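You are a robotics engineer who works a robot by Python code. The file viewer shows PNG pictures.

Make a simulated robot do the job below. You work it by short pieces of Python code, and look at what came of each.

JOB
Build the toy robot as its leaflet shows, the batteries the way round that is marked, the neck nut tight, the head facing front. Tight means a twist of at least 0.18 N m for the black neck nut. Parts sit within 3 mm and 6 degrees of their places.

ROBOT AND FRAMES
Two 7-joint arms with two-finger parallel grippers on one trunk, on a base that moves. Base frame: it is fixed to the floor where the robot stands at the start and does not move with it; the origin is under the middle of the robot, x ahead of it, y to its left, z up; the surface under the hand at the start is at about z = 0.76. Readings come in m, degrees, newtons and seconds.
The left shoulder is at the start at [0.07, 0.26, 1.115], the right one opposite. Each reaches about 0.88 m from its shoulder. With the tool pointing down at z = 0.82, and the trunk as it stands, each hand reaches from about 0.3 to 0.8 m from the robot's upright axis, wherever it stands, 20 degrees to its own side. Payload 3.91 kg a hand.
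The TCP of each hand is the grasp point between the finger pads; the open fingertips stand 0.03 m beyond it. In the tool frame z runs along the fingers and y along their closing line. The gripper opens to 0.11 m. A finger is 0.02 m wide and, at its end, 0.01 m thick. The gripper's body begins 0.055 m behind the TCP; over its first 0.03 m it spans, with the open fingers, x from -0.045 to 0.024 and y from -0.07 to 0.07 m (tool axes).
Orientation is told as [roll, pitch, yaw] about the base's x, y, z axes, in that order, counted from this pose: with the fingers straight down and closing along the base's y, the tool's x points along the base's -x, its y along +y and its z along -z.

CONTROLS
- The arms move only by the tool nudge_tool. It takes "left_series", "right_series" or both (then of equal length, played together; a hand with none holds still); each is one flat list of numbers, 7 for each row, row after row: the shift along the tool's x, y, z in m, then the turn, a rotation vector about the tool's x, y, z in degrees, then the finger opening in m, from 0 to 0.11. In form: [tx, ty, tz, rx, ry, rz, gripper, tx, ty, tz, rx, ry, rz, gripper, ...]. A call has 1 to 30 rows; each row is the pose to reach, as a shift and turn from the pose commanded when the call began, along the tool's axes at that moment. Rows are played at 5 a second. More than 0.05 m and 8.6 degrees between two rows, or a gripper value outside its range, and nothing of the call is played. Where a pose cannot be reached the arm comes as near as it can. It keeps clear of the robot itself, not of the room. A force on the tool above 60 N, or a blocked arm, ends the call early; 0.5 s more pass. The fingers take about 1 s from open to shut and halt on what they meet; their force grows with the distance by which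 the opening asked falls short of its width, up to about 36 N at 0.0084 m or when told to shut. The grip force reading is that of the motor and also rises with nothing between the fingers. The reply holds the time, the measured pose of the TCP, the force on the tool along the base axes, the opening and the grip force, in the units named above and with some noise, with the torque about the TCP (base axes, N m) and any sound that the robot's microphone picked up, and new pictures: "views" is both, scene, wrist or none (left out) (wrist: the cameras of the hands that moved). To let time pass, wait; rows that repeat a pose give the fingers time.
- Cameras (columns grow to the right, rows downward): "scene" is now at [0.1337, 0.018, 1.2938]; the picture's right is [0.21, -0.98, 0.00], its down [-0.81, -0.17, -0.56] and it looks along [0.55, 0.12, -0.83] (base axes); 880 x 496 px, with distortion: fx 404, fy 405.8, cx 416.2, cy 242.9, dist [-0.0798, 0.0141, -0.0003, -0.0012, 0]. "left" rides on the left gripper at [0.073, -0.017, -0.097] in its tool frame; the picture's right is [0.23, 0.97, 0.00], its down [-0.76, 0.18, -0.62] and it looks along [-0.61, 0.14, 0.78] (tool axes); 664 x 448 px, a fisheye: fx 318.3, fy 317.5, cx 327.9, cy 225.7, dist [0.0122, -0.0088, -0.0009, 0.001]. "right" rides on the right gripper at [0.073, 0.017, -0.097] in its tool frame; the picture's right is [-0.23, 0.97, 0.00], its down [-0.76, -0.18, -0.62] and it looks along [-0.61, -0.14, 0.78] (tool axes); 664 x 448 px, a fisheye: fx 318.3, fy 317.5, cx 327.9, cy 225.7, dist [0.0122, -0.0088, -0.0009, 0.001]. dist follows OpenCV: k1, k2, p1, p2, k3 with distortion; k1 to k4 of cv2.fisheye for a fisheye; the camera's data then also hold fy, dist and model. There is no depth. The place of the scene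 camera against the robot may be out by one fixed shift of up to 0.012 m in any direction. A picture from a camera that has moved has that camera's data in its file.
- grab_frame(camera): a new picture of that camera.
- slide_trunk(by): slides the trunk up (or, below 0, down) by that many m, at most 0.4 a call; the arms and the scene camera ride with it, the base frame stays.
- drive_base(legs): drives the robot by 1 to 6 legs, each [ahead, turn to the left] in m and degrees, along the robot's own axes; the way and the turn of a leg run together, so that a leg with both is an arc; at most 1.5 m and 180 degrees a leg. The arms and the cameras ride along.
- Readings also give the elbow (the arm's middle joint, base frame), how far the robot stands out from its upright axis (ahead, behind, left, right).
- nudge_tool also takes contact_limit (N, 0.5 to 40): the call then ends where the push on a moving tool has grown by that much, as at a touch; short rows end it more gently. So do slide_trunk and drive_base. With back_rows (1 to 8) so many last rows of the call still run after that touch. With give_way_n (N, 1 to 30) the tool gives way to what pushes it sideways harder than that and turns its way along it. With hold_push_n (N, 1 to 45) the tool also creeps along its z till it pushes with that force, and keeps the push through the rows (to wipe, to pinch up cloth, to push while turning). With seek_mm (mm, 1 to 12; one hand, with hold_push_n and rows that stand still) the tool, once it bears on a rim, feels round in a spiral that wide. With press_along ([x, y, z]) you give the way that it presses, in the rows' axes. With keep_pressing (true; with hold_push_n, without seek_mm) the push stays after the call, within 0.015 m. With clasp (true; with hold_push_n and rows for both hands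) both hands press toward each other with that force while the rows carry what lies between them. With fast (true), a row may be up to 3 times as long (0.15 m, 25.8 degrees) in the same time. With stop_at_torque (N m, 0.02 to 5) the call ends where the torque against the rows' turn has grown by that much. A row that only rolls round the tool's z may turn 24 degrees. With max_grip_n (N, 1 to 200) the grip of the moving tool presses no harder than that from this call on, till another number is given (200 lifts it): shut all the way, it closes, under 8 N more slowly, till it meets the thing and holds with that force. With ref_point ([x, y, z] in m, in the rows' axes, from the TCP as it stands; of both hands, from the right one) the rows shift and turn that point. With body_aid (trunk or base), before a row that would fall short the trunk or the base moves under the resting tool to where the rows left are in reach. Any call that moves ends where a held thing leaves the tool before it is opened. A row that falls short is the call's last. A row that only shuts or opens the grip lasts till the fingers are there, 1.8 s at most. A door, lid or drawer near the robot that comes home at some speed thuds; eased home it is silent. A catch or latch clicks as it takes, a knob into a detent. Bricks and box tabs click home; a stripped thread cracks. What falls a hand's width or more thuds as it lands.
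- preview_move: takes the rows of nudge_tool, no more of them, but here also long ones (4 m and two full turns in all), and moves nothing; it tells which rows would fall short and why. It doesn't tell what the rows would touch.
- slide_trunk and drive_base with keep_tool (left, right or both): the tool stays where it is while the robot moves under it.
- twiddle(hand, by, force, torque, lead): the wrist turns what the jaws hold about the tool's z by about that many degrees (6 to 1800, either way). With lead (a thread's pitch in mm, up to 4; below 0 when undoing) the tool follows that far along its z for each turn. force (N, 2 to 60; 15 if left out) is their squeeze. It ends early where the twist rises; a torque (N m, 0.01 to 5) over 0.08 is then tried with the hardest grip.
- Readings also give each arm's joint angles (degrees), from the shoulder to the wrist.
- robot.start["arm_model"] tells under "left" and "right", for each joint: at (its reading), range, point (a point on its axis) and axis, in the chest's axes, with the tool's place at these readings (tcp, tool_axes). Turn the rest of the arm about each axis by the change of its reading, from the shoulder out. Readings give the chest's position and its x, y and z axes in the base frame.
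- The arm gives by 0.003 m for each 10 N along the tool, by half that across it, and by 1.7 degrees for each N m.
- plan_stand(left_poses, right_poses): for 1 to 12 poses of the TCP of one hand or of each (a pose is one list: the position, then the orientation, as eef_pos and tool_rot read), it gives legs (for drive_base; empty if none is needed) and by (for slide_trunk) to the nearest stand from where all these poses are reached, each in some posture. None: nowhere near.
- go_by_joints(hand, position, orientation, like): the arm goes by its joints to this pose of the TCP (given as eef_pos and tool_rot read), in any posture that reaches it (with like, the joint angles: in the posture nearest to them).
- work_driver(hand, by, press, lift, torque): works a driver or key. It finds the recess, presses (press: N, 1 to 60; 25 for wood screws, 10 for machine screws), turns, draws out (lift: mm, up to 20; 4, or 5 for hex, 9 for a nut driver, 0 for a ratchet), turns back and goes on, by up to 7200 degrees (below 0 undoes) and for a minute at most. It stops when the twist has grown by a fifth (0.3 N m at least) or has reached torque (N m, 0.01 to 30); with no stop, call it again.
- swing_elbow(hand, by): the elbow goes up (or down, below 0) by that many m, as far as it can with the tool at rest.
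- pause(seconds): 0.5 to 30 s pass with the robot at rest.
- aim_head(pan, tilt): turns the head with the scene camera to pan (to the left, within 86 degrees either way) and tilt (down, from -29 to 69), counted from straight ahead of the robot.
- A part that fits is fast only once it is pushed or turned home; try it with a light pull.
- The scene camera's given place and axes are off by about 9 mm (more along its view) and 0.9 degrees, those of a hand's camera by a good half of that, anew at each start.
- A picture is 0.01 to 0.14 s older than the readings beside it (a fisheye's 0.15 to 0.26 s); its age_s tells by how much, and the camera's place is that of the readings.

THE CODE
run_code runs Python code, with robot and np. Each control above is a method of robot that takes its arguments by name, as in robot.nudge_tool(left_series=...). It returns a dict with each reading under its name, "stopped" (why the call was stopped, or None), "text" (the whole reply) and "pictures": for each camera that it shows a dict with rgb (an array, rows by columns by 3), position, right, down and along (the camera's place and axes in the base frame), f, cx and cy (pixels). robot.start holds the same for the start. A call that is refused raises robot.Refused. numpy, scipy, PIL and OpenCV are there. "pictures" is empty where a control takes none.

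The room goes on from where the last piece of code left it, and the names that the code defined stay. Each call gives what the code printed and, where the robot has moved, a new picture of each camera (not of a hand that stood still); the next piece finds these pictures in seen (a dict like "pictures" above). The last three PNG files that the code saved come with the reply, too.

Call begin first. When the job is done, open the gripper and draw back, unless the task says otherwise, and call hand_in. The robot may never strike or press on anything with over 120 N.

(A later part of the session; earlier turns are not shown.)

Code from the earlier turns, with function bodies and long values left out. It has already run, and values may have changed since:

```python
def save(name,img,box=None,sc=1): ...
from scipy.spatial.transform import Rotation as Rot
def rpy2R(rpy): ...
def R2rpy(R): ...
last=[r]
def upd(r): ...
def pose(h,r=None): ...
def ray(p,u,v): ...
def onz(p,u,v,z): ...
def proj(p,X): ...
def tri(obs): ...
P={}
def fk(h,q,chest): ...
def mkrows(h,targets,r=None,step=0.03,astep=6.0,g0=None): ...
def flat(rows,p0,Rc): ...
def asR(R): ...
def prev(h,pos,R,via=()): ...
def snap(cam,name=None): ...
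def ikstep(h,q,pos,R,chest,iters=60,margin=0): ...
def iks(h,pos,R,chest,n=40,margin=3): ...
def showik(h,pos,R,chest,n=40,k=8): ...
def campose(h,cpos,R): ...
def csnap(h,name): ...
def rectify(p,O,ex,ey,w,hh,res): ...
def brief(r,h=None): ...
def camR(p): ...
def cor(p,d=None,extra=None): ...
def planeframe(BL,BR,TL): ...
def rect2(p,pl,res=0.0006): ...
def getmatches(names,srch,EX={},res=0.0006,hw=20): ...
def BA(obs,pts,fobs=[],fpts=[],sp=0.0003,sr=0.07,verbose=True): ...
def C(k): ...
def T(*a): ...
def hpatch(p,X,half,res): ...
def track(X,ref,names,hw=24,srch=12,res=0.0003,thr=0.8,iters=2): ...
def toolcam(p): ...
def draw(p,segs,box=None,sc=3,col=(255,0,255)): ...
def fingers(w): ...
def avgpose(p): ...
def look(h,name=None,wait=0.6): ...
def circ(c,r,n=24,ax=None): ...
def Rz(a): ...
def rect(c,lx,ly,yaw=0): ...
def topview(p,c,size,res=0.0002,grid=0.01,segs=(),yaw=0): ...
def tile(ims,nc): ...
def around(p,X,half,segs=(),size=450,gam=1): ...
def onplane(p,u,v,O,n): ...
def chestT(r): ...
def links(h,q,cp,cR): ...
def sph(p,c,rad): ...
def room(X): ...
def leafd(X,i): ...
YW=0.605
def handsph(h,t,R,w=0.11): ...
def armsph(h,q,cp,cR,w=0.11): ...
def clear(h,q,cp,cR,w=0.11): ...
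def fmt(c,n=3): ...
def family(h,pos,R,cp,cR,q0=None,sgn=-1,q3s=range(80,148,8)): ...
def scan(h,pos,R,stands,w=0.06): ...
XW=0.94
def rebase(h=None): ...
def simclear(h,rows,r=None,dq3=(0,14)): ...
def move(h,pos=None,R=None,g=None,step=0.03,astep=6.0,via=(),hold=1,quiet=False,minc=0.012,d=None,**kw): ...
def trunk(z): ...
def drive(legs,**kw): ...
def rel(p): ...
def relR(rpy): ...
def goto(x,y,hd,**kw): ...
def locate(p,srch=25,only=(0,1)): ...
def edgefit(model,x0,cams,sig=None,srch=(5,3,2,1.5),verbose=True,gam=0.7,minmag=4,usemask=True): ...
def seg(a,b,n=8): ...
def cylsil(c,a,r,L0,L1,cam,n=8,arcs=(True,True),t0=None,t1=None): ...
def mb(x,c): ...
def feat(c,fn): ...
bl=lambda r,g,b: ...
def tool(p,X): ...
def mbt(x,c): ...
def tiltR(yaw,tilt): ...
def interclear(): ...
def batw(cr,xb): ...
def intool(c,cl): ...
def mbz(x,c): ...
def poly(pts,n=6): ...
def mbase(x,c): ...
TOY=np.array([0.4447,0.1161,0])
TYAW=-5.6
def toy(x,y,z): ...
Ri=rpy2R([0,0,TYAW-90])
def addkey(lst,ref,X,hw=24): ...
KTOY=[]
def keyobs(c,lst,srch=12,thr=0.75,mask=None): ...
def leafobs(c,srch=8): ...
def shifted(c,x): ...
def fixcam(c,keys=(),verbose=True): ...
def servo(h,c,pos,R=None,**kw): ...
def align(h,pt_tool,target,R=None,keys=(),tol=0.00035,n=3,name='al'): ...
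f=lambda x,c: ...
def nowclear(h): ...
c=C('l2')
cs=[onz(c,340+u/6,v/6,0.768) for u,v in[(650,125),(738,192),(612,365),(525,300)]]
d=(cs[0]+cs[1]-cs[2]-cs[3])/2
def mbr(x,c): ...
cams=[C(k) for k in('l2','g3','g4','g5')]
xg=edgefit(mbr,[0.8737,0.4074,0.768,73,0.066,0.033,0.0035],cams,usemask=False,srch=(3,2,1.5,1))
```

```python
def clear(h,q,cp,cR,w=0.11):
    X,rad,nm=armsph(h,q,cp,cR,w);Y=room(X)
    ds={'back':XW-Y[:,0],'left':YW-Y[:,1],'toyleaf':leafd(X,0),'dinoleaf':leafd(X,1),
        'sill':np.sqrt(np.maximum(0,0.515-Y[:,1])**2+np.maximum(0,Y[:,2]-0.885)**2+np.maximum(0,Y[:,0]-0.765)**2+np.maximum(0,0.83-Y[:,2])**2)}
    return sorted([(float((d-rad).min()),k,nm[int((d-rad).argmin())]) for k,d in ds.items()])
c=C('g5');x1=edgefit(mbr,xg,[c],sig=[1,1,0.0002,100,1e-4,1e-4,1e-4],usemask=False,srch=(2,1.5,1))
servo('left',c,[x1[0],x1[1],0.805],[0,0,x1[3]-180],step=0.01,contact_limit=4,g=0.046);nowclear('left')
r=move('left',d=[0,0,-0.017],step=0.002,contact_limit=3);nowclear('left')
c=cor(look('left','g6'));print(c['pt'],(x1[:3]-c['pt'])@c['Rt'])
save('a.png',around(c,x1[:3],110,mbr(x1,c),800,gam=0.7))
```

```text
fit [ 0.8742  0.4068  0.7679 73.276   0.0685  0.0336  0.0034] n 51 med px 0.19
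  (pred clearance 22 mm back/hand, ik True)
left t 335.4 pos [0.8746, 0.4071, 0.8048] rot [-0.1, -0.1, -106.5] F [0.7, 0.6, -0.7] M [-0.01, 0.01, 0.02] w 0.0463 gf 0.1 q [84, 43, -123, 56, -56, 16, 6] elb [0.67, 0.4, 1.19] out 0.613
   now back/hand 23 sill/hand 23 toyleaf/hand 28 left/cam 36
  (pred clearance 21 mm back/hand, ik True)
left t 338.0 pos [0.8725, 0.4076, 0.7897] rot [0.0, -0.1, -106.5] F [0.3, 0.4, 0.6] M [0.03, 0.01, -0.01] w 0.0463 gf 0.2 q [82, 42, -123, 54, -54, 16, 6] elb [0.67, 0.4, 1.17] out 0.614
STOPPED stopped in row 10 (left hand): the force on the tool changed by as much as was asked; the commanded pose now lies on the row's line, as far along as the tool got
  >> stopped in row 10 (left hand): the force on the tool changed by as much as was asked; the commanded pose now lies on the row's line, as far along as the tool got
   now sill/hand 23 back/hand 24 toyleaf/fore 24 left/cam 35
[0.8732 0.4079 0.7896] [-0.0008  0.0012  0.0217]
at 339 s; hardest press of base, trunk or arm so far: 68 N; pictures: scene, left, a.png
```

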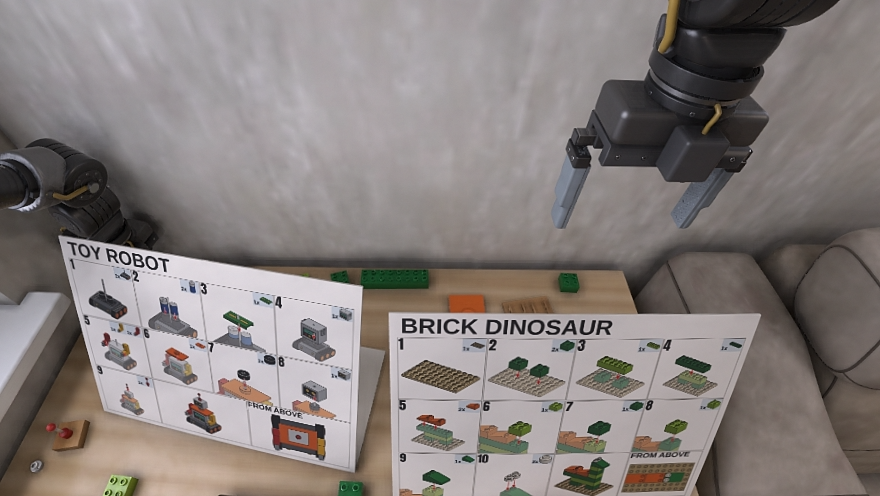

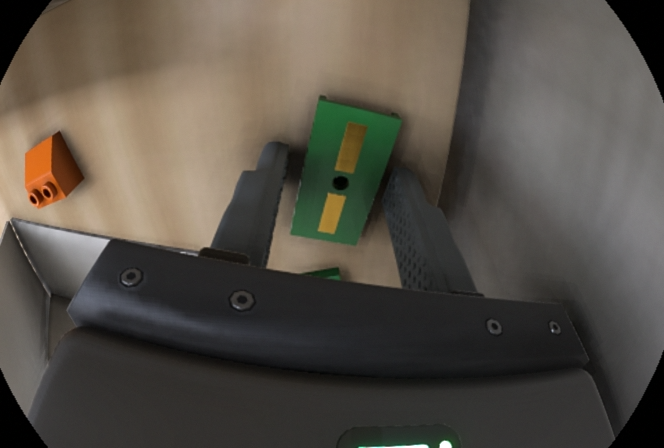

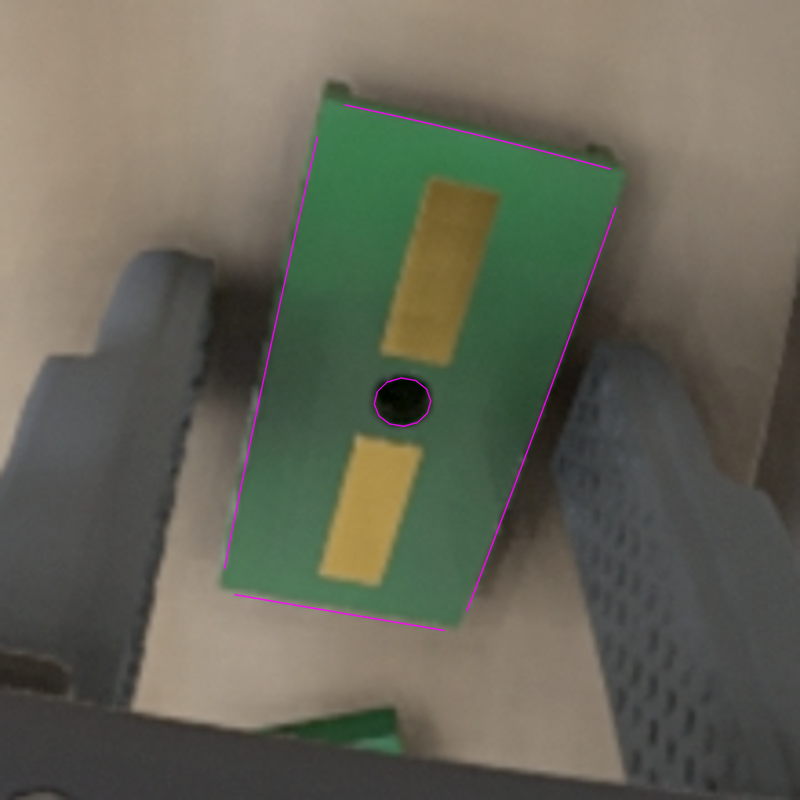

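```python
move('left',d=[0,0,0.0008],quiet=True)
move('left',g=0.0,hold=4,max_grip_n=18)
move('left',d=[0,0,0.03],step=0.01);nowclear('left')
look('left','g7');tc=toolcam(P['g7'])
def mbrt(x,c):
    Q=Rot.from_euler('xyz',x[3:6],degrees=True).as_matrix()
    return [x[:3]+l@Q.T for l in poly(rect([0,0,0],0.0685,0.0335),8)+[circ([0,0,0],0.0034,12)]]
xgt=edgefit(mbrt,[0,0,0.0225,0,0,0],[tc],sig=[1,1,0.001,0.5,0.5,1],usemask=False,srch=(3,2,1.5,1))
save('a.png',around(tc,xgt[:3],110,mbrt(xgt,tc),800,gam=0.7))
assert last[0]['left_grip_width']>0.028
move('left',[0.872,0.407,0.92],step=0.02);nowclear('left')
move('left',[0.868,0.40,1.0],step=0.02);nowclear('left')
move('left',[0.858,0.35,1.09],step=0.02);nowclear('left')
move('left',[0.82,0.2,1.12],[0,0,-95]);nowclear('left')
move('left',rel([0.39,0.12,-0.08]),relR([0,0,-90]))
```

```text
(pred clearance 23 mm back/hand, ik True)
left t 341.0 pos [0.8719, 0.4081, 0.7917] rot [0.0, -0.1, -106.5] F [0.0, 1.2, 0.6] M [-0.01, -0.01, -0.06] w 0.0331 gf 17.9 q [82, 42, -123, 55, -54, 16, 6] elb [0.66, 0.4, 1.18] out 0.614
  (pred clearance 23 mm back/hand, ik True)
left t 342.0 pos [0.8726, 0.4076, 0.8208] rot [-0.1, -0.1, -106.5] F [0.4, -0.5, 0.0] M [0.02, -0.01, 0.01] w 0.0331 gf 18.3 q [86, 44, -122, 59, -58, 15, 6] elb [0.66, 0.41, 1.2] out 0.613
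   now sill/hand 23 back/hand 24 toyleaf/hand 32 left/cam 35
fit [ 0.0002  0.0002  0.0224 -0.0197 -0.0979  0.187 ] n 47 med px 0.24
  (pred clearance 23 mm back/hand, ik True)
left t 344.1 pos [0.8719, 0.407, 0.9209] rot [-0.1, -0.1, -106.5] F [-0.2, 0.8, -0.6] M [0.01, -0.05, 0.0] w 0.0331 gf 17.9 q [98, 48, -120, 67, -70, 14, 6] elb [0.65, 0.43, 1.25] out 0.613
   now back/hand 24 toyleaf/hand 26 left/cam 37 sill/hand 61
  (pred clearance 24 mm back/hand, ik True)
left t 345.5 pos [0.8672, 0.3977, 0.999] rot [0.0, -0.1, -106.5] F [0.2, -0.2, -0.6] M [0.0, -0.03, 0.01] w 0.0331 gf 18.5 q [109, 48, -123, 72, -76, 18, 8] elb [0.63, 0.43, 1.31] out 0.605
   now back/hand 27 toyleaf/hand 38 left/cam 44 sill/hand 108
  (pred clearance 28 mm back/hand, ik True)
left t 347.2 pos [0.8566, 0.3511, 1.0904] rot [-0.1, -0.1, -106.4] F [0.3, 0.1, -0.5] M [0.01, 0.03, 0.05] w 0.0331 gf 17.8 q [125, 43, -132, 82, -77, 27, 18] elb [0.62, 0.41, 1.38] out 0.585
   now back/hand 34 toyleaf/hand 61 left/elbow 76 sill/hand 204
  (pred clearance 38 mm back/hand, ik True)
left t 349.3 pos [0.8197, 0.1989, 1.1186] rot [0.1, 0.1, -95.2] F [-0.1, -0.5, 0.2] M [-0.01, 0.01, 0.01] w 0.0331 gf 18.2 q [128, 34, -125, 102, -72, 28, 59] elb [0.64, 0.36, 1.42] out 0.533
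   now back/hand 60 toyleaf/hand 78 left/elbow 126 dinoleaf/hand 297
left t 351.5 pos [0.676, 0.0252, 1.1541] rot [0.1, -0.3, -92.6] F [-0.4, 0.2, -0.5] M [-0.02, -0.05, 0.01] w 0.0331 gf 17.6 q [132, 20, -104, 127, -66, 32, 109] elb [0.64, 0.27, 1.47] out 0.432
at 352 s; hardest press of base, trunk or arm so far: 68 N; pictures: scene, left, a.png
```

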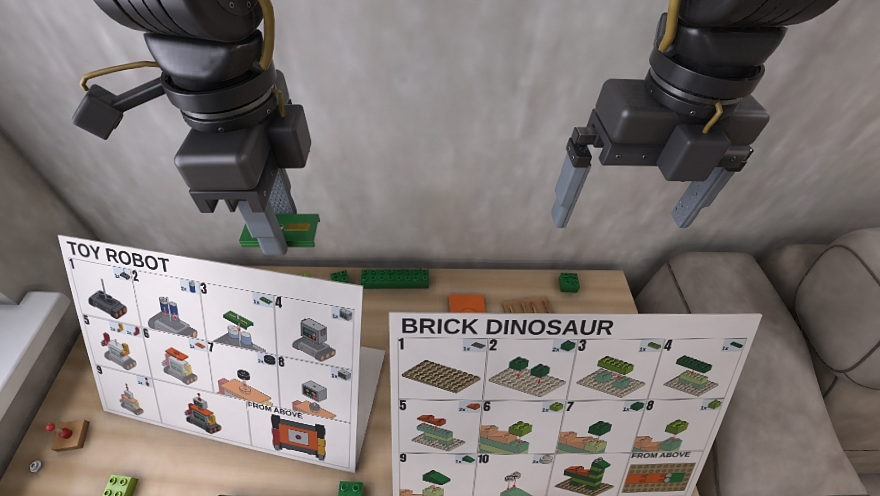

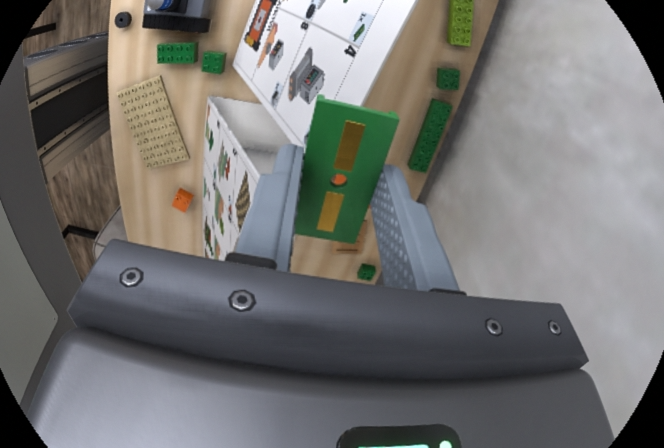

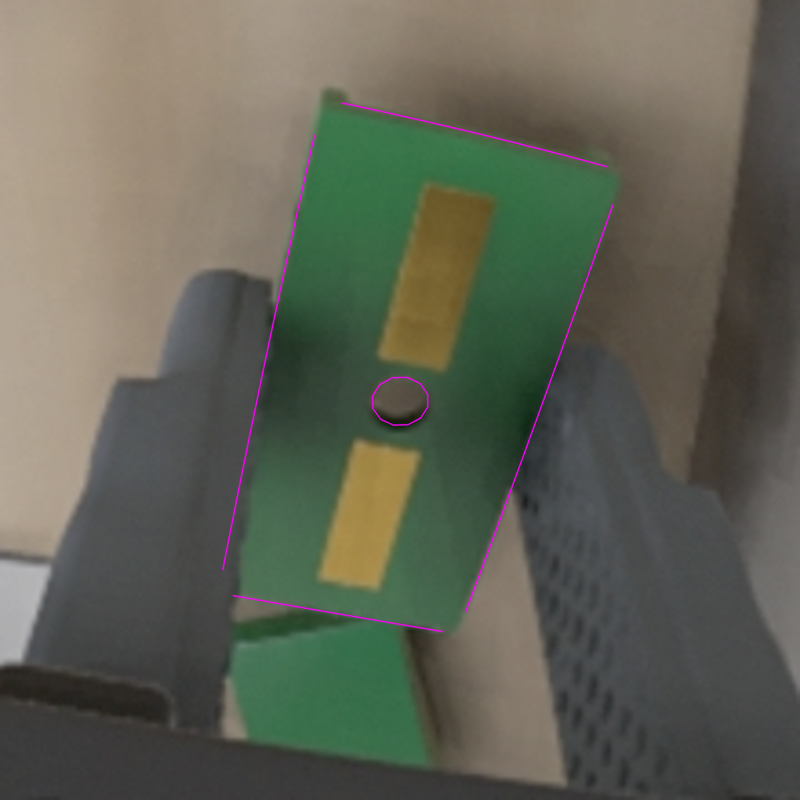

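```python
drive([[-0.30,0]]);trunk(1.21)
hole=np.array([0.0001,0.0001,0.0224])
move('left',toy(0,0,0.96)-Ri@hole,Ri)
move('left',toy(0,0,0.917)-Ri@hole,Ri,step=0.015,hold=2)
look('left','j0');tc=toolcam(P['j0'])
xgt=edgefit(mbrt,xgt,[tc],sig=[1,1,0.0003,0.3,0.3,1],usemask=False,srch=(2,1.5,1))
cl=align('left',hole,toy(0,0,0.914),Ri,KTOY)
cs=fixcam(cor(look('scene','j1')))
save('a.png',tile([around(c,toy(0,0,0.905),hh,[tool(cl,l) for l in mbrt(xgt,None)]+[circ(toy(0,0,0.9068),0.003)]+cylsil(toy(0,0,0),[0,0,1],0.003,0.86,0.9068,c,arcs=(False,False)),650,gam=0.7) for c,hh in((cl,100),(cs,50))],2))
```

```text
[-0.0232, -0.0652, -2.7] [-0.0224, -0.0679, 1.2339] None ['head pan, tilt: [-0.1, 50.0]', 'hardest press of base, trunk or arm so far: 68 N', 'stops so far: 1']
left t 358.2 pos [0.4456, 0.1162, 0.9846] rot [0.2, 0.3, -95.5] F [0.0, -0.2, 0.1] M [-0.02, 0.0, 0.02] w 0.0331 gf 18.2 q [114, 28, -119, 120, -65, 10, 86] elb [0.39, 0.33, 1.34] out 0.487
left t 359.4 pos [0.4444, 0.1164, 0.9403] rot [0.1, 0.3, -95.5] F [-0.7, -0.4, -1.0] M [0.0, 0.01, 0.02] w 0.0331 gf 17.9 q [110, 27, -121, 119, -63, 5, 86] elb [0.4, 0.32, 1.31] out 0.483
fit [-0.0001  0.0004  0.0224 -0.048   0.5571 -0.6723] n 48 med px 0.20
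err mm [-0.87 -0.45 -3.5 ] deg [-0.25  0.14 -0.1 ]
err mm [-0.31  0.04  0.35] deg [ 0.32  0.13 -0.09]
err mm [-0.12  0.13 -0.5 ] deg [-0.02 -0.19  0.19]
fix scene 104 0 [-0.71 -0.34  0.43 -0.04  0.01 -0.01] res 0.05 toy marks off mm [[-0.4, 0.5], [-0.5, 0.3], [-0.1, 0.6]]
at 364 s; hardest press of base, trunk or arm so far: 68 N; pictures: scene, right, left, a.png
```

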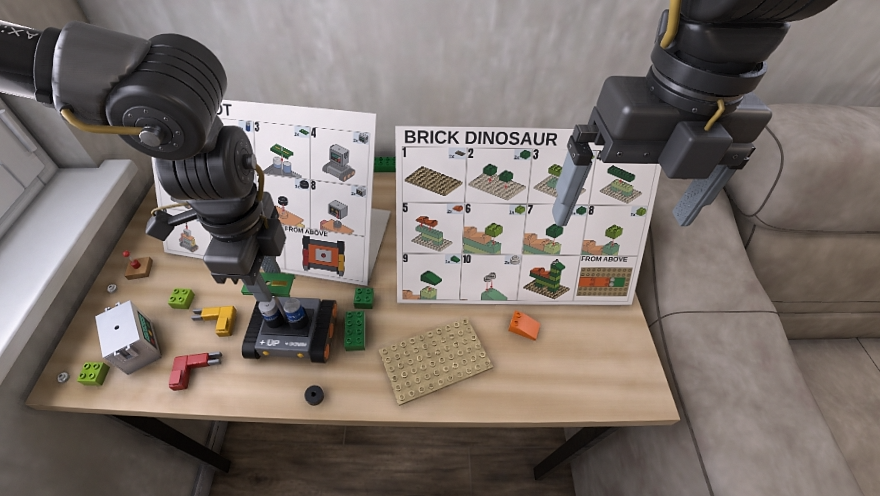

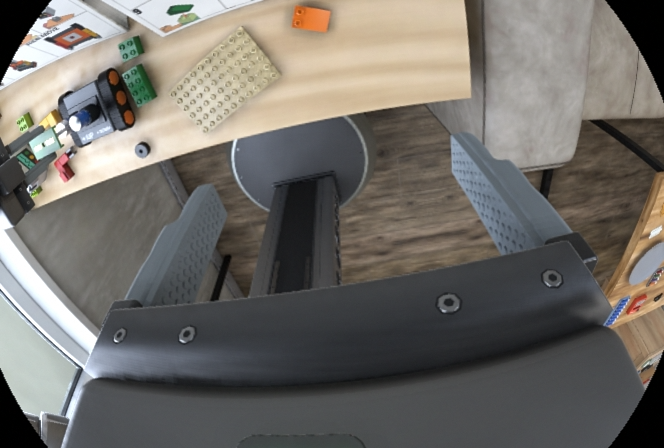

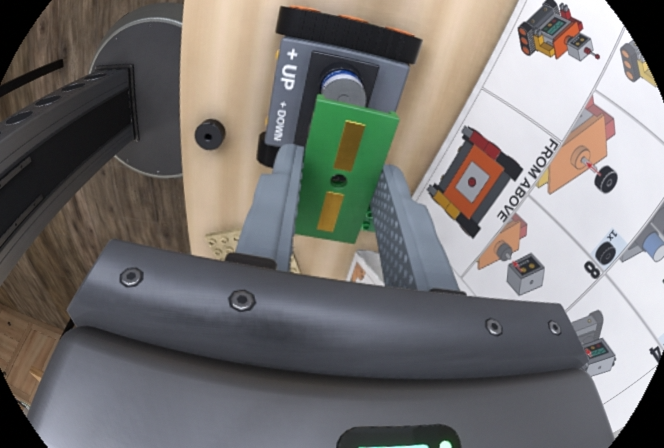

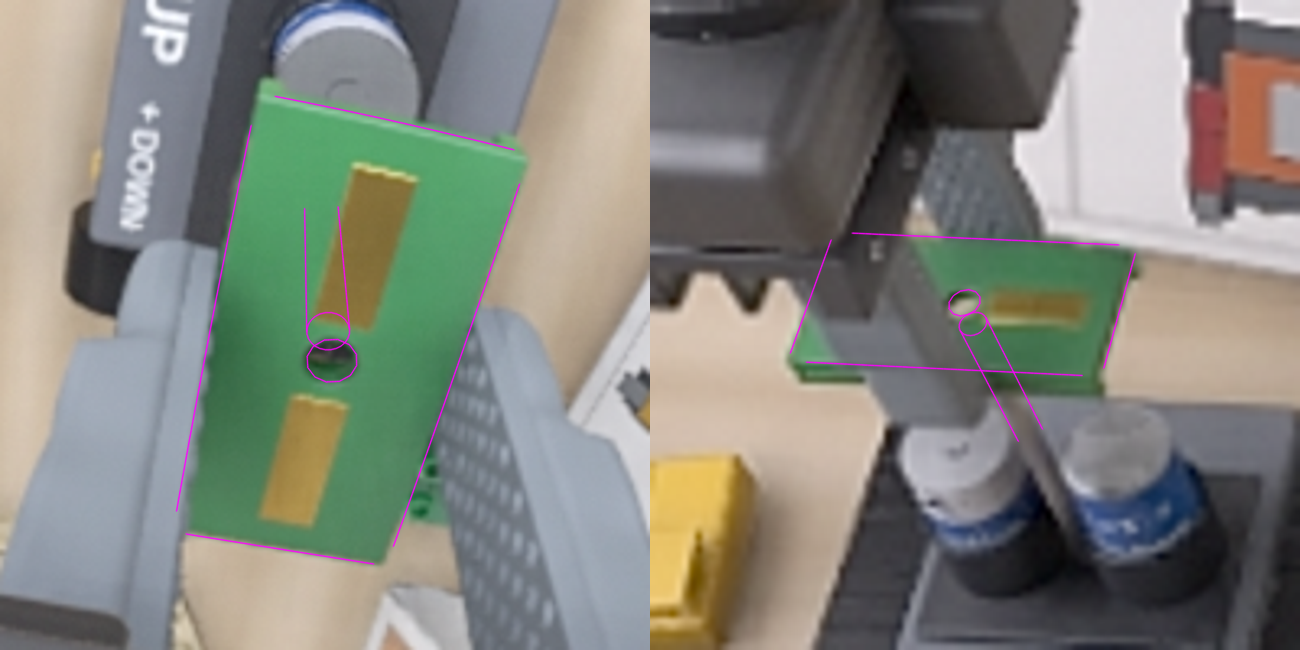

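```python
r=move('left',d=[0,0,-0.016],step=0.0015,contact_limit=3)
print('hole z',pose('left')[0][2]-hole[2])
if not r['stopped']:
    r=move('left',d=[0,0,-0.043],step=0.003,contact_limit=3.5)
    print('hole z',pose('left')[0][2]-hole[2])
cl=fixcam(cor(look('left','j2')),KTOY);print(last[0]['left_ft_force'],tool(cl,hole)-TOY)
save('a.png',around(cl,tool(cl,hole),120,[],800,gam=0.7))
```

```text
left t 366.4 pos [0.4439, 0.117, 0.9206] rot [-0.2, 0.0, -95.8] F [-0.8, 0.7, -0.2] M [-0.02, -0.02, 0.03] w 0.0331 gf 18.6 q [107, 27, -122, 118, -62, 3, 84] elb [0.41, 0.32, 1.3] out 0.482
hole z 0.8982
left t 370.1 pos [0.4446, 0.1164, 0.8813] rot [-0.2, 0.0, -95.8] F [0.3, -0.3, 0.0] M [-0.03, -0.03, 0.05] w 0.0331 gf 18.0 q [102, 26, -124, 115, -60, -1, 83] elb [0.41, 0.32, 1.27] out 0.477
STOPPED stopped in row 16 (left hand): the force on the tool changed by as much as was asked; the commanded pose now lies on the row's line, as far along as the tool got
  >> stopped in row 16 (left hand): the force on the tool changed by as much as was asked; the commanded pose now lies on the row's line, as far along as the tool got
hole z 0.8589
fix left 9 3 [-0.74 -0.07  0.05 -0.02  0.01  0.02] res 0.06 toy marks off mm [[-0.0, 0.0], [-0.0, 0.0], [0.1, -0.1]]
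[0.1, 0.3, 0.5] [-0.0002 -0.      0.8586]
at 371 s; hardest press of base, trunk or arm so far: 68 N; pictures: scene, left, a.png
```

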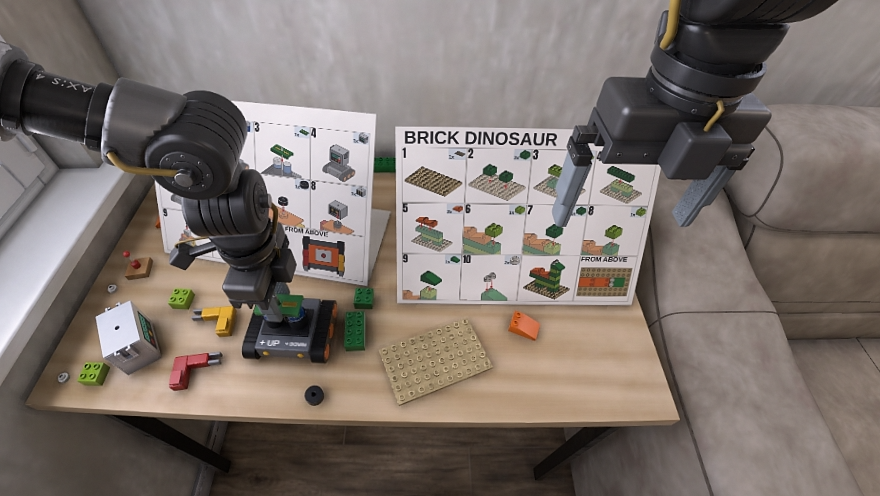

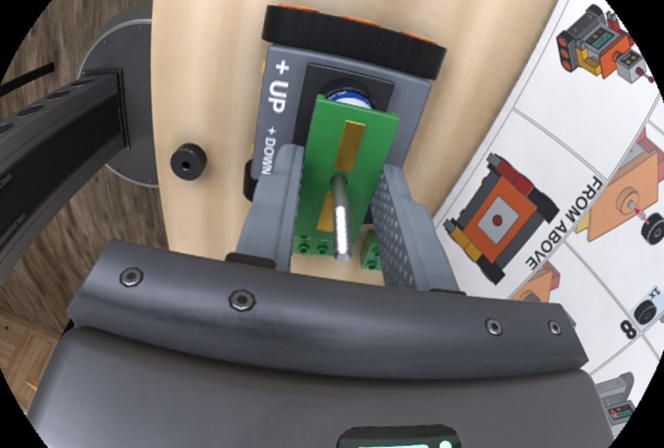

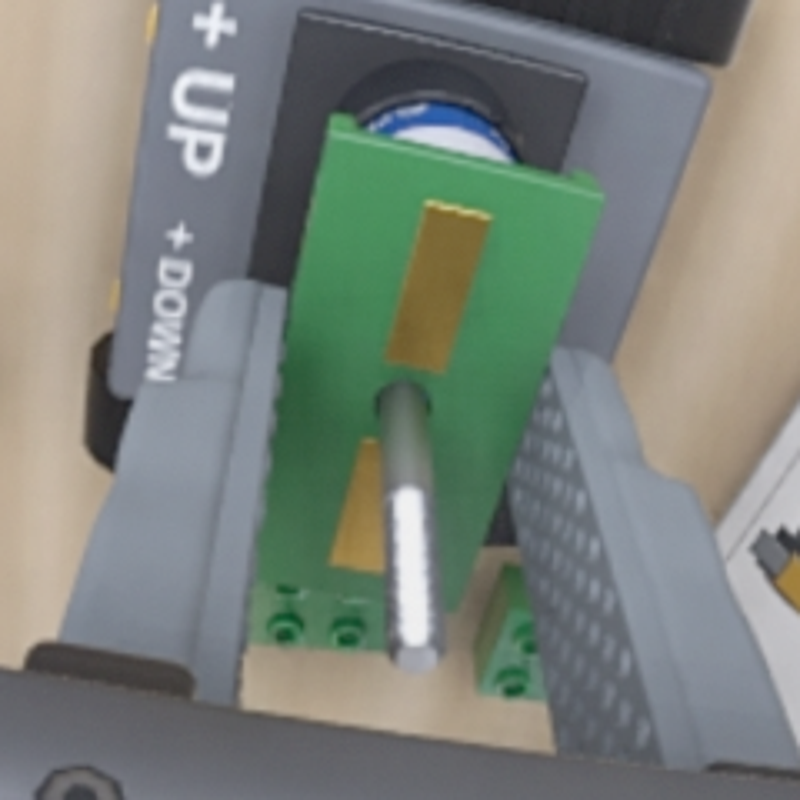

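```python
move('left',g=0.05,hold=3)
move('left',d=[0,0,0.09],step=0.02)
cl=fixcam(cor(look('left','j3')))
x=edgefit(mbr,[*toy(0,0,0.8586),TYAW+90,0.0685,0.0335,0.0034],[cl],sig=[1,1,0.001,10,1e-4,1e-4,1e-5],srch=(2,1.5),usemask=False)
print('leg behind',onz(C('rb1'),344,155,0),onz(C('la2'),415,270,0),onz(C('rb0'),633,305,0))
def mtor(x,c): return poly(rect(x[:3],x[4],x[5],x[3]),8)+[circ(x[:3],x[6],12)]
cams=[C(k) for k in('lv1','lw3','lw4','la1','la8','lv3')]
xt=edgefit(mtor,[0.4275,0.3803,0.8294,31.6,0.0825,0.0545,0.0034],cams,srch=(3,2,1.5,1))
save('a.png',tile([around(c,xt[:3],hh,mtor(xt,c),450) for c,hh in zip(cams,(80,80,80,80,70,70))],3))
save('b.png',tile([around(C(k),X,hh,[],600) for k,X,hh in[('lv1',[0.39,0.355,0.825],25),('lv1',[0.465,0.405,0.825],25),('s0',[0.39,0.355,0.82],25),('g3',[0.465,0.405,0.82],20)]],2))
```

```text
left t 371.8 pos [0.4447, 0.1163, 0.8811] rot [-0.2, 0.0, -95.8] F [0.3, 0.2, -0.3] M [0.0, 0.0, 0.02] w 0.0503 gf 0.0 q [102, 26, -124, 115, -60, -1, 83] elb [0.42, 0.32, 1.27] out 0.477
left t 373.4 pos [0.4449, 0.1157, 0.9708] rot [-0.2, 0.0, -95.8] F [0.8, 0.4, 0.3] M [0.01, -0.06, -0.01] w 0.0503 gf 0.0 q [113, 27, -120, 120, -64, 9, 86] elb [0.39, 0.32, 1.33] out 0.486
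fix left 28 0 [-0.07 -0.19  0.37 -0.04 -0.01  0.07] res 0.07 toy marks off mm [[0.1, -0.0], [-0.0, -0.0], [0.1, -0.2]]
fit [ 0.4444  0.1164  0.8588 83.9365  0.0685  0.0335  0.0034] n 48 med px 0.13
leg behind [-0.5582  0.5561  0.    ] [-0.6254  0.5927  0.    ] [-0.8214 -1.1967  0.    ]
fit [ 0.4276  0.3802  0.8295 31.4942  0.0838  0.0559  0.0033] n 267 med px 0.24
at 374 s; hardest press of base, trunk or arm so far: 68 N; pictures: scene, left, a.png, b.png
```

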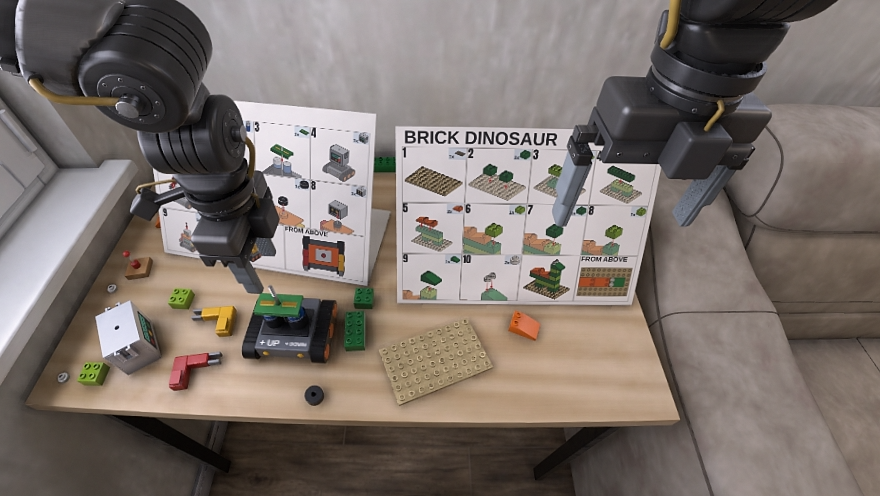

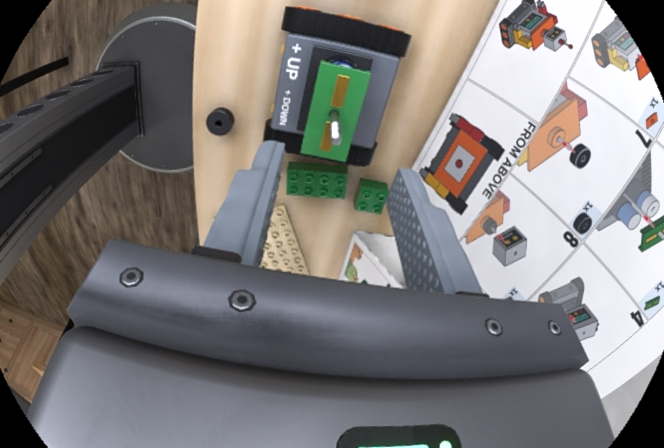

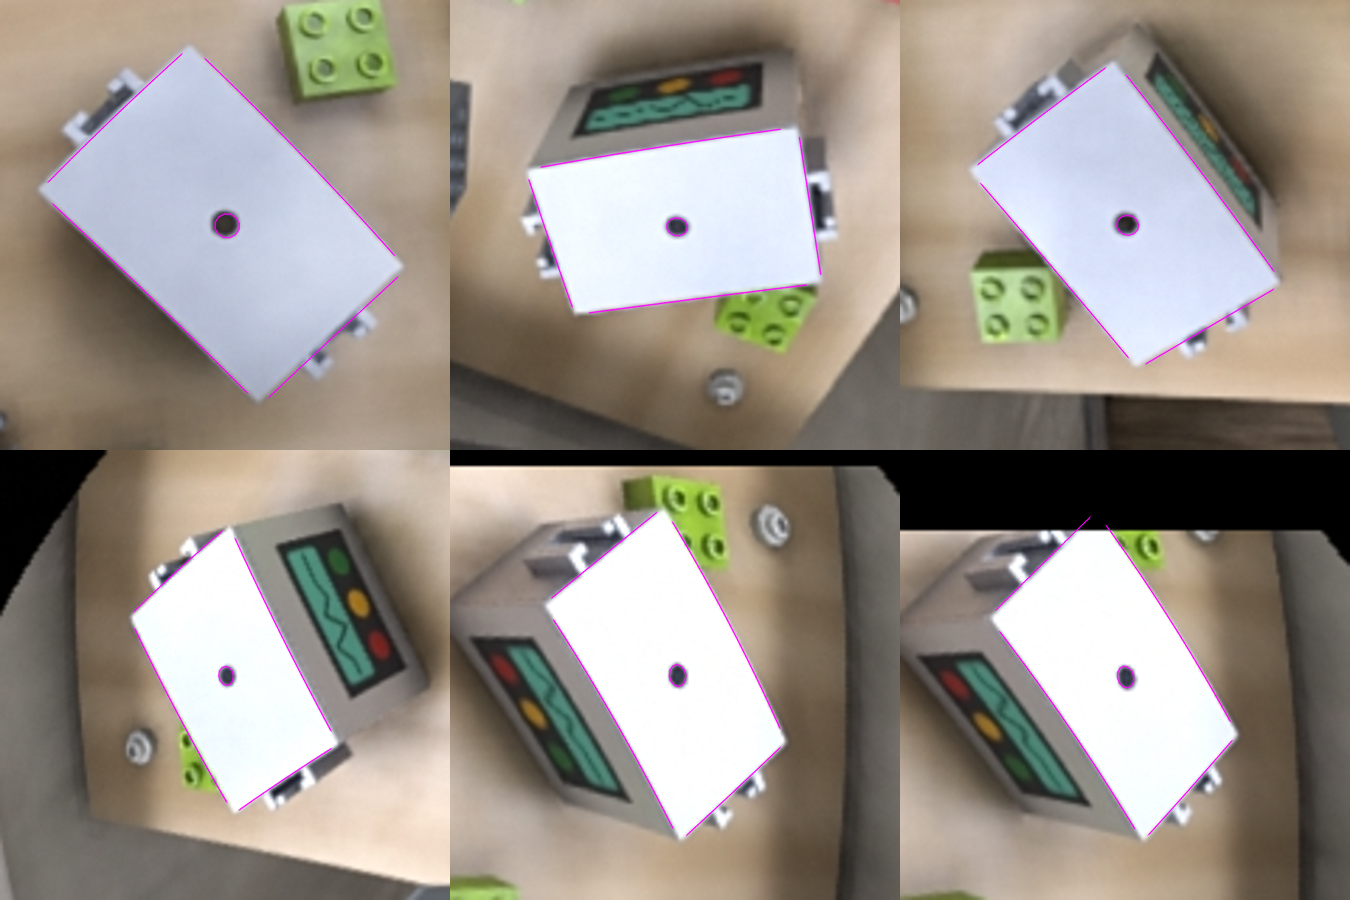

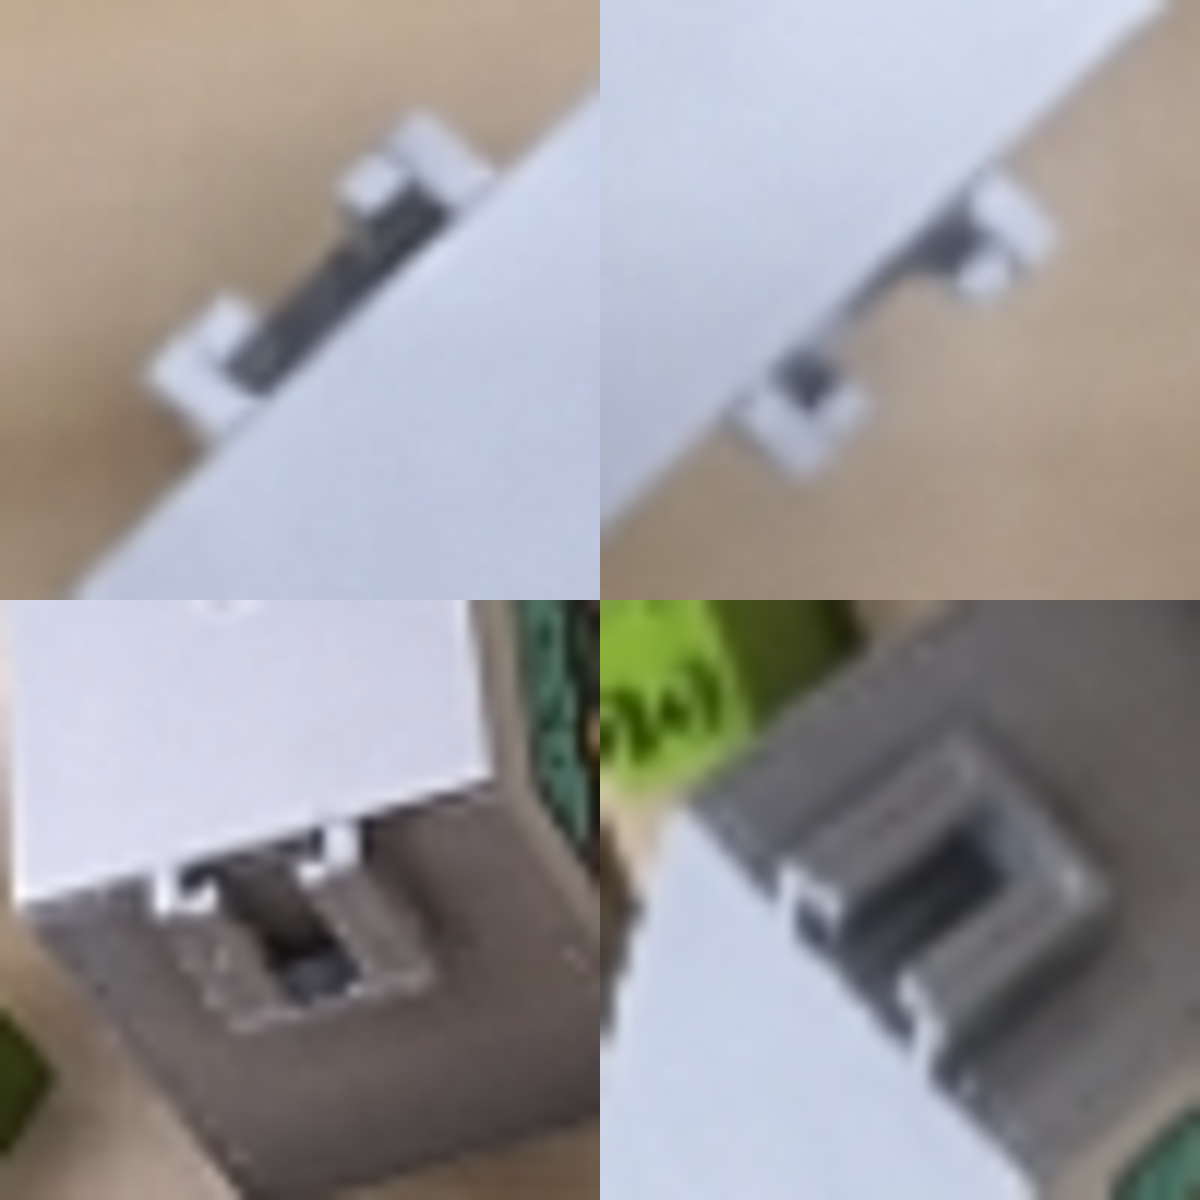

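```python
move('left',d=[0,0,0.03],g=0.085)
move('right',rel([0.42,-0.2,-0.12]),relR([0,0,-180]))
drive([[-0.09,0]],contact_limit=15)
move('left',[0.42,0.25,0.96],[0,0,-30],astep=8);nowclear('left')
move('left',[0.425,0.32,0.93],[0,0,15],astep=8);nowclear('left')
move('left',[xt[0],xt[1],0.88],[0,0,xt[3]],step=0.02,hold=2);nowclear('left')
c=cor(look('left','t0'))
x1=edgefit(mtor,xt,[c],sig=[1,1,0.0003,100,1e-4,1e-4,1e-5],usemask=False,srch=(3,2,1.5,1))
save('a.png',around(c,x1[:3],140,mtor(x1,c),800))
```

```text
left t 374.9 pos [0.4439, 0.1146, 1.0018] rot [-0.2, 0.0, -95.8] F [0.3, -0.5, -0.5] M [-0.01, 0.01, -0.02] w 0.0852 gf 0.2 q [117, 28, -118, 120, -66, 13, 86] elb [0.38, 0.33, 1.35] out 0.488
right t 376.1 pos [0.3925, -0.2852, 1.089] rot [-0.1, -0.2, 177.6] F [0.2, -0.1, -0.3] M [0.0, 0.02, 0.02] w 0.11 gf 0.0 q [134, 27, -122, 127, -60, 26, 5] elb [0.29, -0.49, 1.44] out 0.488
[-0.1126, -0.0621, -2.6] [-0.1123, -0.0616, 1.2084] None ['head pan, tilt: [-0.1, 50.0]', 'hardest press of base, trunk or arm so far: 68 N', 'stops so far: 1']
left t 381.5 pos [0.4218, 0.2516, 0.9603] rot [0.1, 0.3, -29.9] F [-0.2, -0.3, 0.7] M [-0.03, -0.01, 0.0] w 0.0852 gf 0.1 q [111, 42, -122, 104, -70, 11, 122] elb [0.26, 0.41, 1.3] out 0.573
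   now left/elbow 96 sill/hand 188 toyleaf/hand 206 dinoleaf/hand 302
left t 383.2 pos [0.4261, 0.3208, 0.9282] rot [-0.2, 0.1, 15.3] F [-0.2, -0.1, -0.3] M [0.01, -0.04, -0.02] w 0.0852 gf 0.1 q [107, 49, -123, 97, -69, 9, 155] elb [0.24, 0.45, 1.27] out 0.611
   now left/elbow 61 sill/hand 112 toyleaf/hand 192 dinoleaf/hand 342
  (pred clearance 35 mm left/elbow, ik True)
left t 384.6 pos [0.4293, 0.38, 0.8794] rot [0.2, 0.0, 31.5] F [0.8, -0.5, 0.2] M [0.02, 0.01, 0.03] w 0.0852 gf 0.0 q [98, 54, -120, 88, -67, 5, 158] elb [0.23, 0.47, 1.23] out 0.627
   now left/elbow 39 sill/hand 53 toyleaf/hand 168 dinoleaf/hand 396
fit [ 0.4279  0.3807  0.8292 31.5932  0.0838  0.0559  0.0033] n 51 med px 0.22
at 385 s; hardest press of base, trunk or arm so far: 68 N; pictures: scene, right, left, a.png
```

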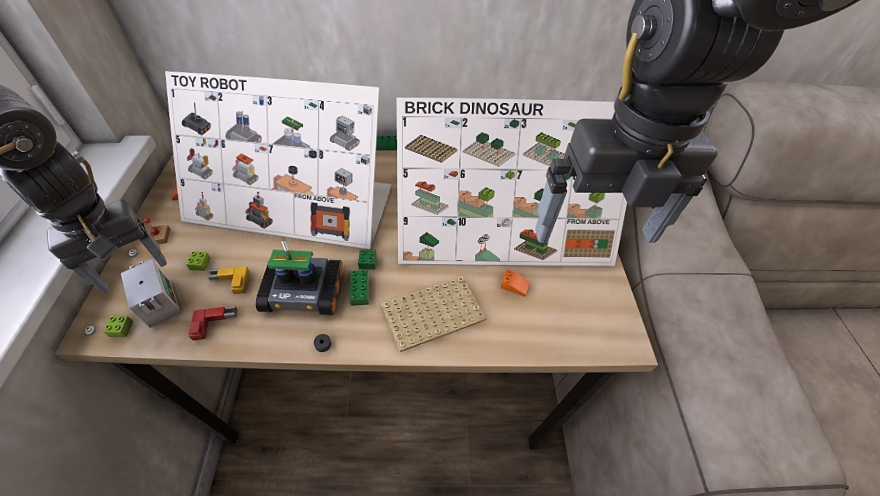

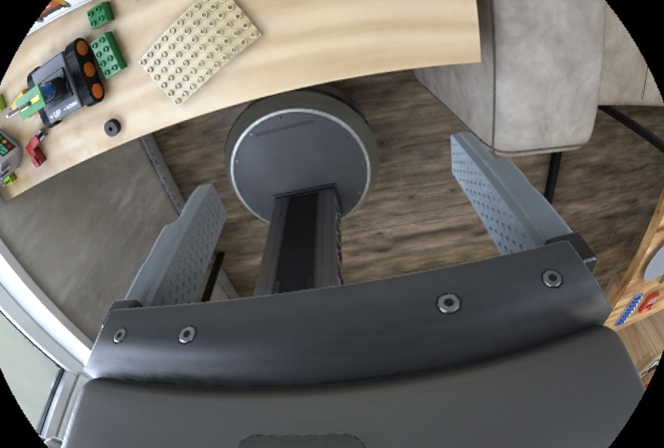

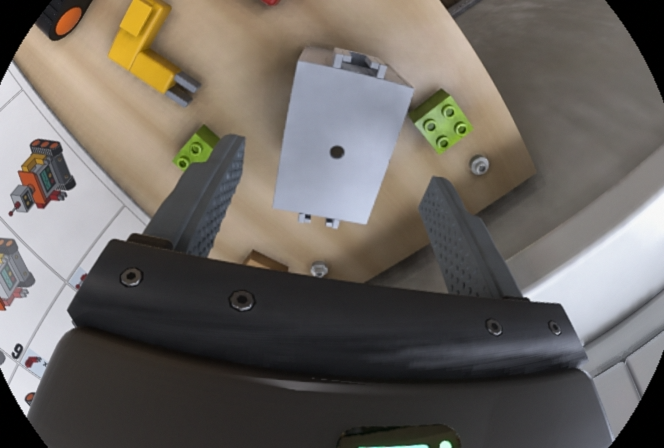

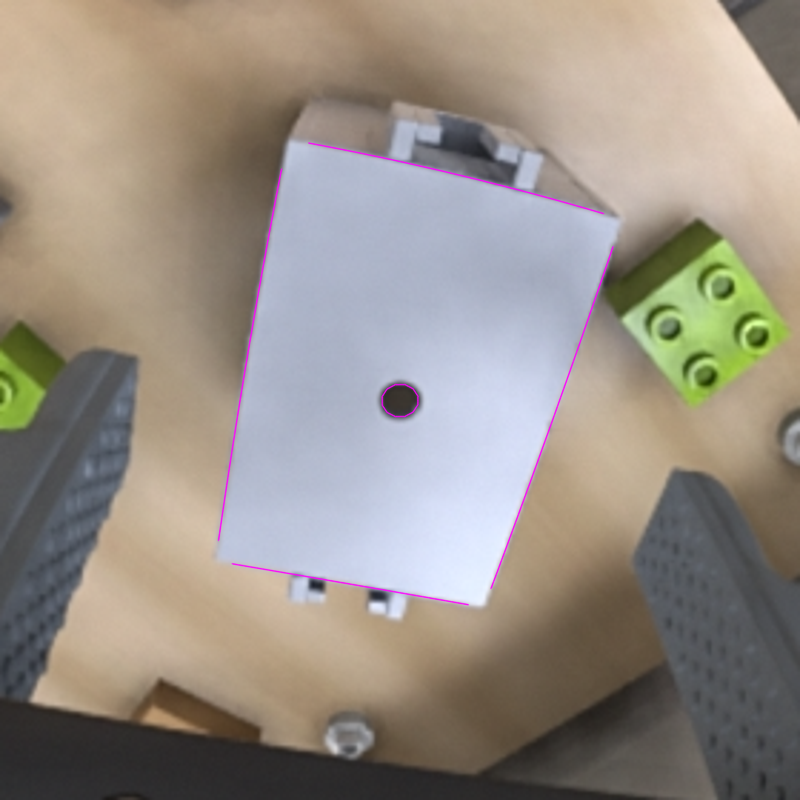

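```python
servo('left',c,[x1[0],x1[1],0.8414],[0,0,x1[3]],step=0.008,contact_limit=4,g=0.075)
c=cor(look('left','t1'));x1=edgefit(mtor,x1,[c],sig=[1,1,0.0003,100,1e-4,1e-4,1e-5],usemask=False,srch=(3,2,1.5,1));print((x1[:3]-c['pt'])@c['Rt'])
move('left',g=0.0,hold=4,max_grip_n=25)
assert last[0]['left_grip_width']>0.05
move('left',d=[0,0,0.05],step=0.01);nowclear('left')
move('left',[0.425,0.31,0.95],[0,0,10],step=0.02);nowclear('left')
move('left',[0.43,0.24,1.02],[0,0,-50],step=0.02);nowclear('left')
move('left',toy(0,0,1.01),Ri,step=0.02)
look('left','t2');tc=toolcam(P['t2'])
def mtort(x,c):
    Q=Rot.from_euler('xyz',x[3:6],degrees=True).as_matrix()
    return [x[:3]+l@Q.T for l in poly(rect([0,0,0],0.0838,0.0559),8)[1:]+[circ([0,0,0],0.0036,12)]]
xtt=edgefit(mtort,[0,0,0.012,0,0,0],[tc],sig=[1,1,0.001,0.3,0.3,0.5],usemask=False,srch=(3,2,1.5,1))
save('a.png',around(tc,xtt[:3],150,mtort(xtt,tc),800))
```

```text
(pred clearance 36 mm left/elbow, ik True)
left t 387.2 pos [0.428, 0.3787, 0.8419] rot [-0.4, 0.0, 31.4] F [0.4, 0.1, -0.3] M [0.01, 0.0, -0.04] w 0.075 gf 0.1 q [93, 53, -119, 86, -63, 4, 157] elb [0.23, 0.47, 1.21] out 0.624
fit [ 0.4275  0.3799  0.8294 31.3004  0.0838  0.0559  0.0033] n 51 med px 0.28
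[0.0001 0.0011 0.0134]
  (pred clearance 36 mm sill/hand, ik True)
left t 389.9 pos [0.4292, 0.3794, 0.8428] rot [-0.5, 0.0, 31.4] F [-0.2, 0.0, 0.8] M [0.02, -0.02, -0.02] w 0.0558 gf 21.1 q [93, 53, -119, 86, -63, 4, 157] elb [0.23, 0.47, 1.21] out 0.624
  (pred clearance 32 mm left/elbow, ik True)
left t 391.5 pos [0.4273, 0.3786, 0.8923] rot [-0.4, 0.0, 31.5] F [0.4, -0.9, -1.2] M [-0.01, -0.01, 0.02] w 0.0558 gf 21.3 q [100, 54, -119, 89, -68, 6, 159] elb [0.23, 0.47, 1.24] out 0.63
   now left/elbow 37 sill/hand 69 toyleaf/hand 183 dinoleaf/hand 398
left t 392.8 pos [0.4236, 0.3102, 0.9523] rot [0.1, -0.2, 10.2] F [-0.1, 0.4, -1.4] M [0.02, 0.01, -0.03] w 0.0558 gf 20.8 q [106, 49, -116, 99, -75, 8, 151] elb [0.24, 0.45, 1.28] out 0.61
   now left/elbow 59 sill/hand 139 toyleaf/hand 212 dinoleaf/hand 344
left t 395.7 pos [0.4302, 0.2384, 1.0194] rot [0.0, -0.1, -49.9] F [-0.5, -0.7, 0.3] M [-0.02, 0.04, 0.01] w 0.0558 gf 21.2 q [117, 39, -121, 102, -73, 17, 102] elb [0.26, 0.4, 1.34] out 0.561
   now left/elbow 108 toyleaf/hand 219 sill/hand 240 dinoleaf/hand 320
left t 398.0 pos [0.4452, 0.1163, 1.0087] rot [-0.1, 0.2, -95.7] F [-0.9, -0.1, -0.8] M [0.02, 0.02, -0.02] w 0.0558 gf 21.3 q [115, 22, -121, 98, -66, 20, 70] elb [0.31, 0.3, 1.35] out 0.458
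fit [ 0.0006  0.0001  0.013  -0.0807  0.0204  0.0711] n 41 med px 0.27
at 399 s; hardest press of base, trunk or arm so far: 68 N; pictures: scene, left, a.png
```

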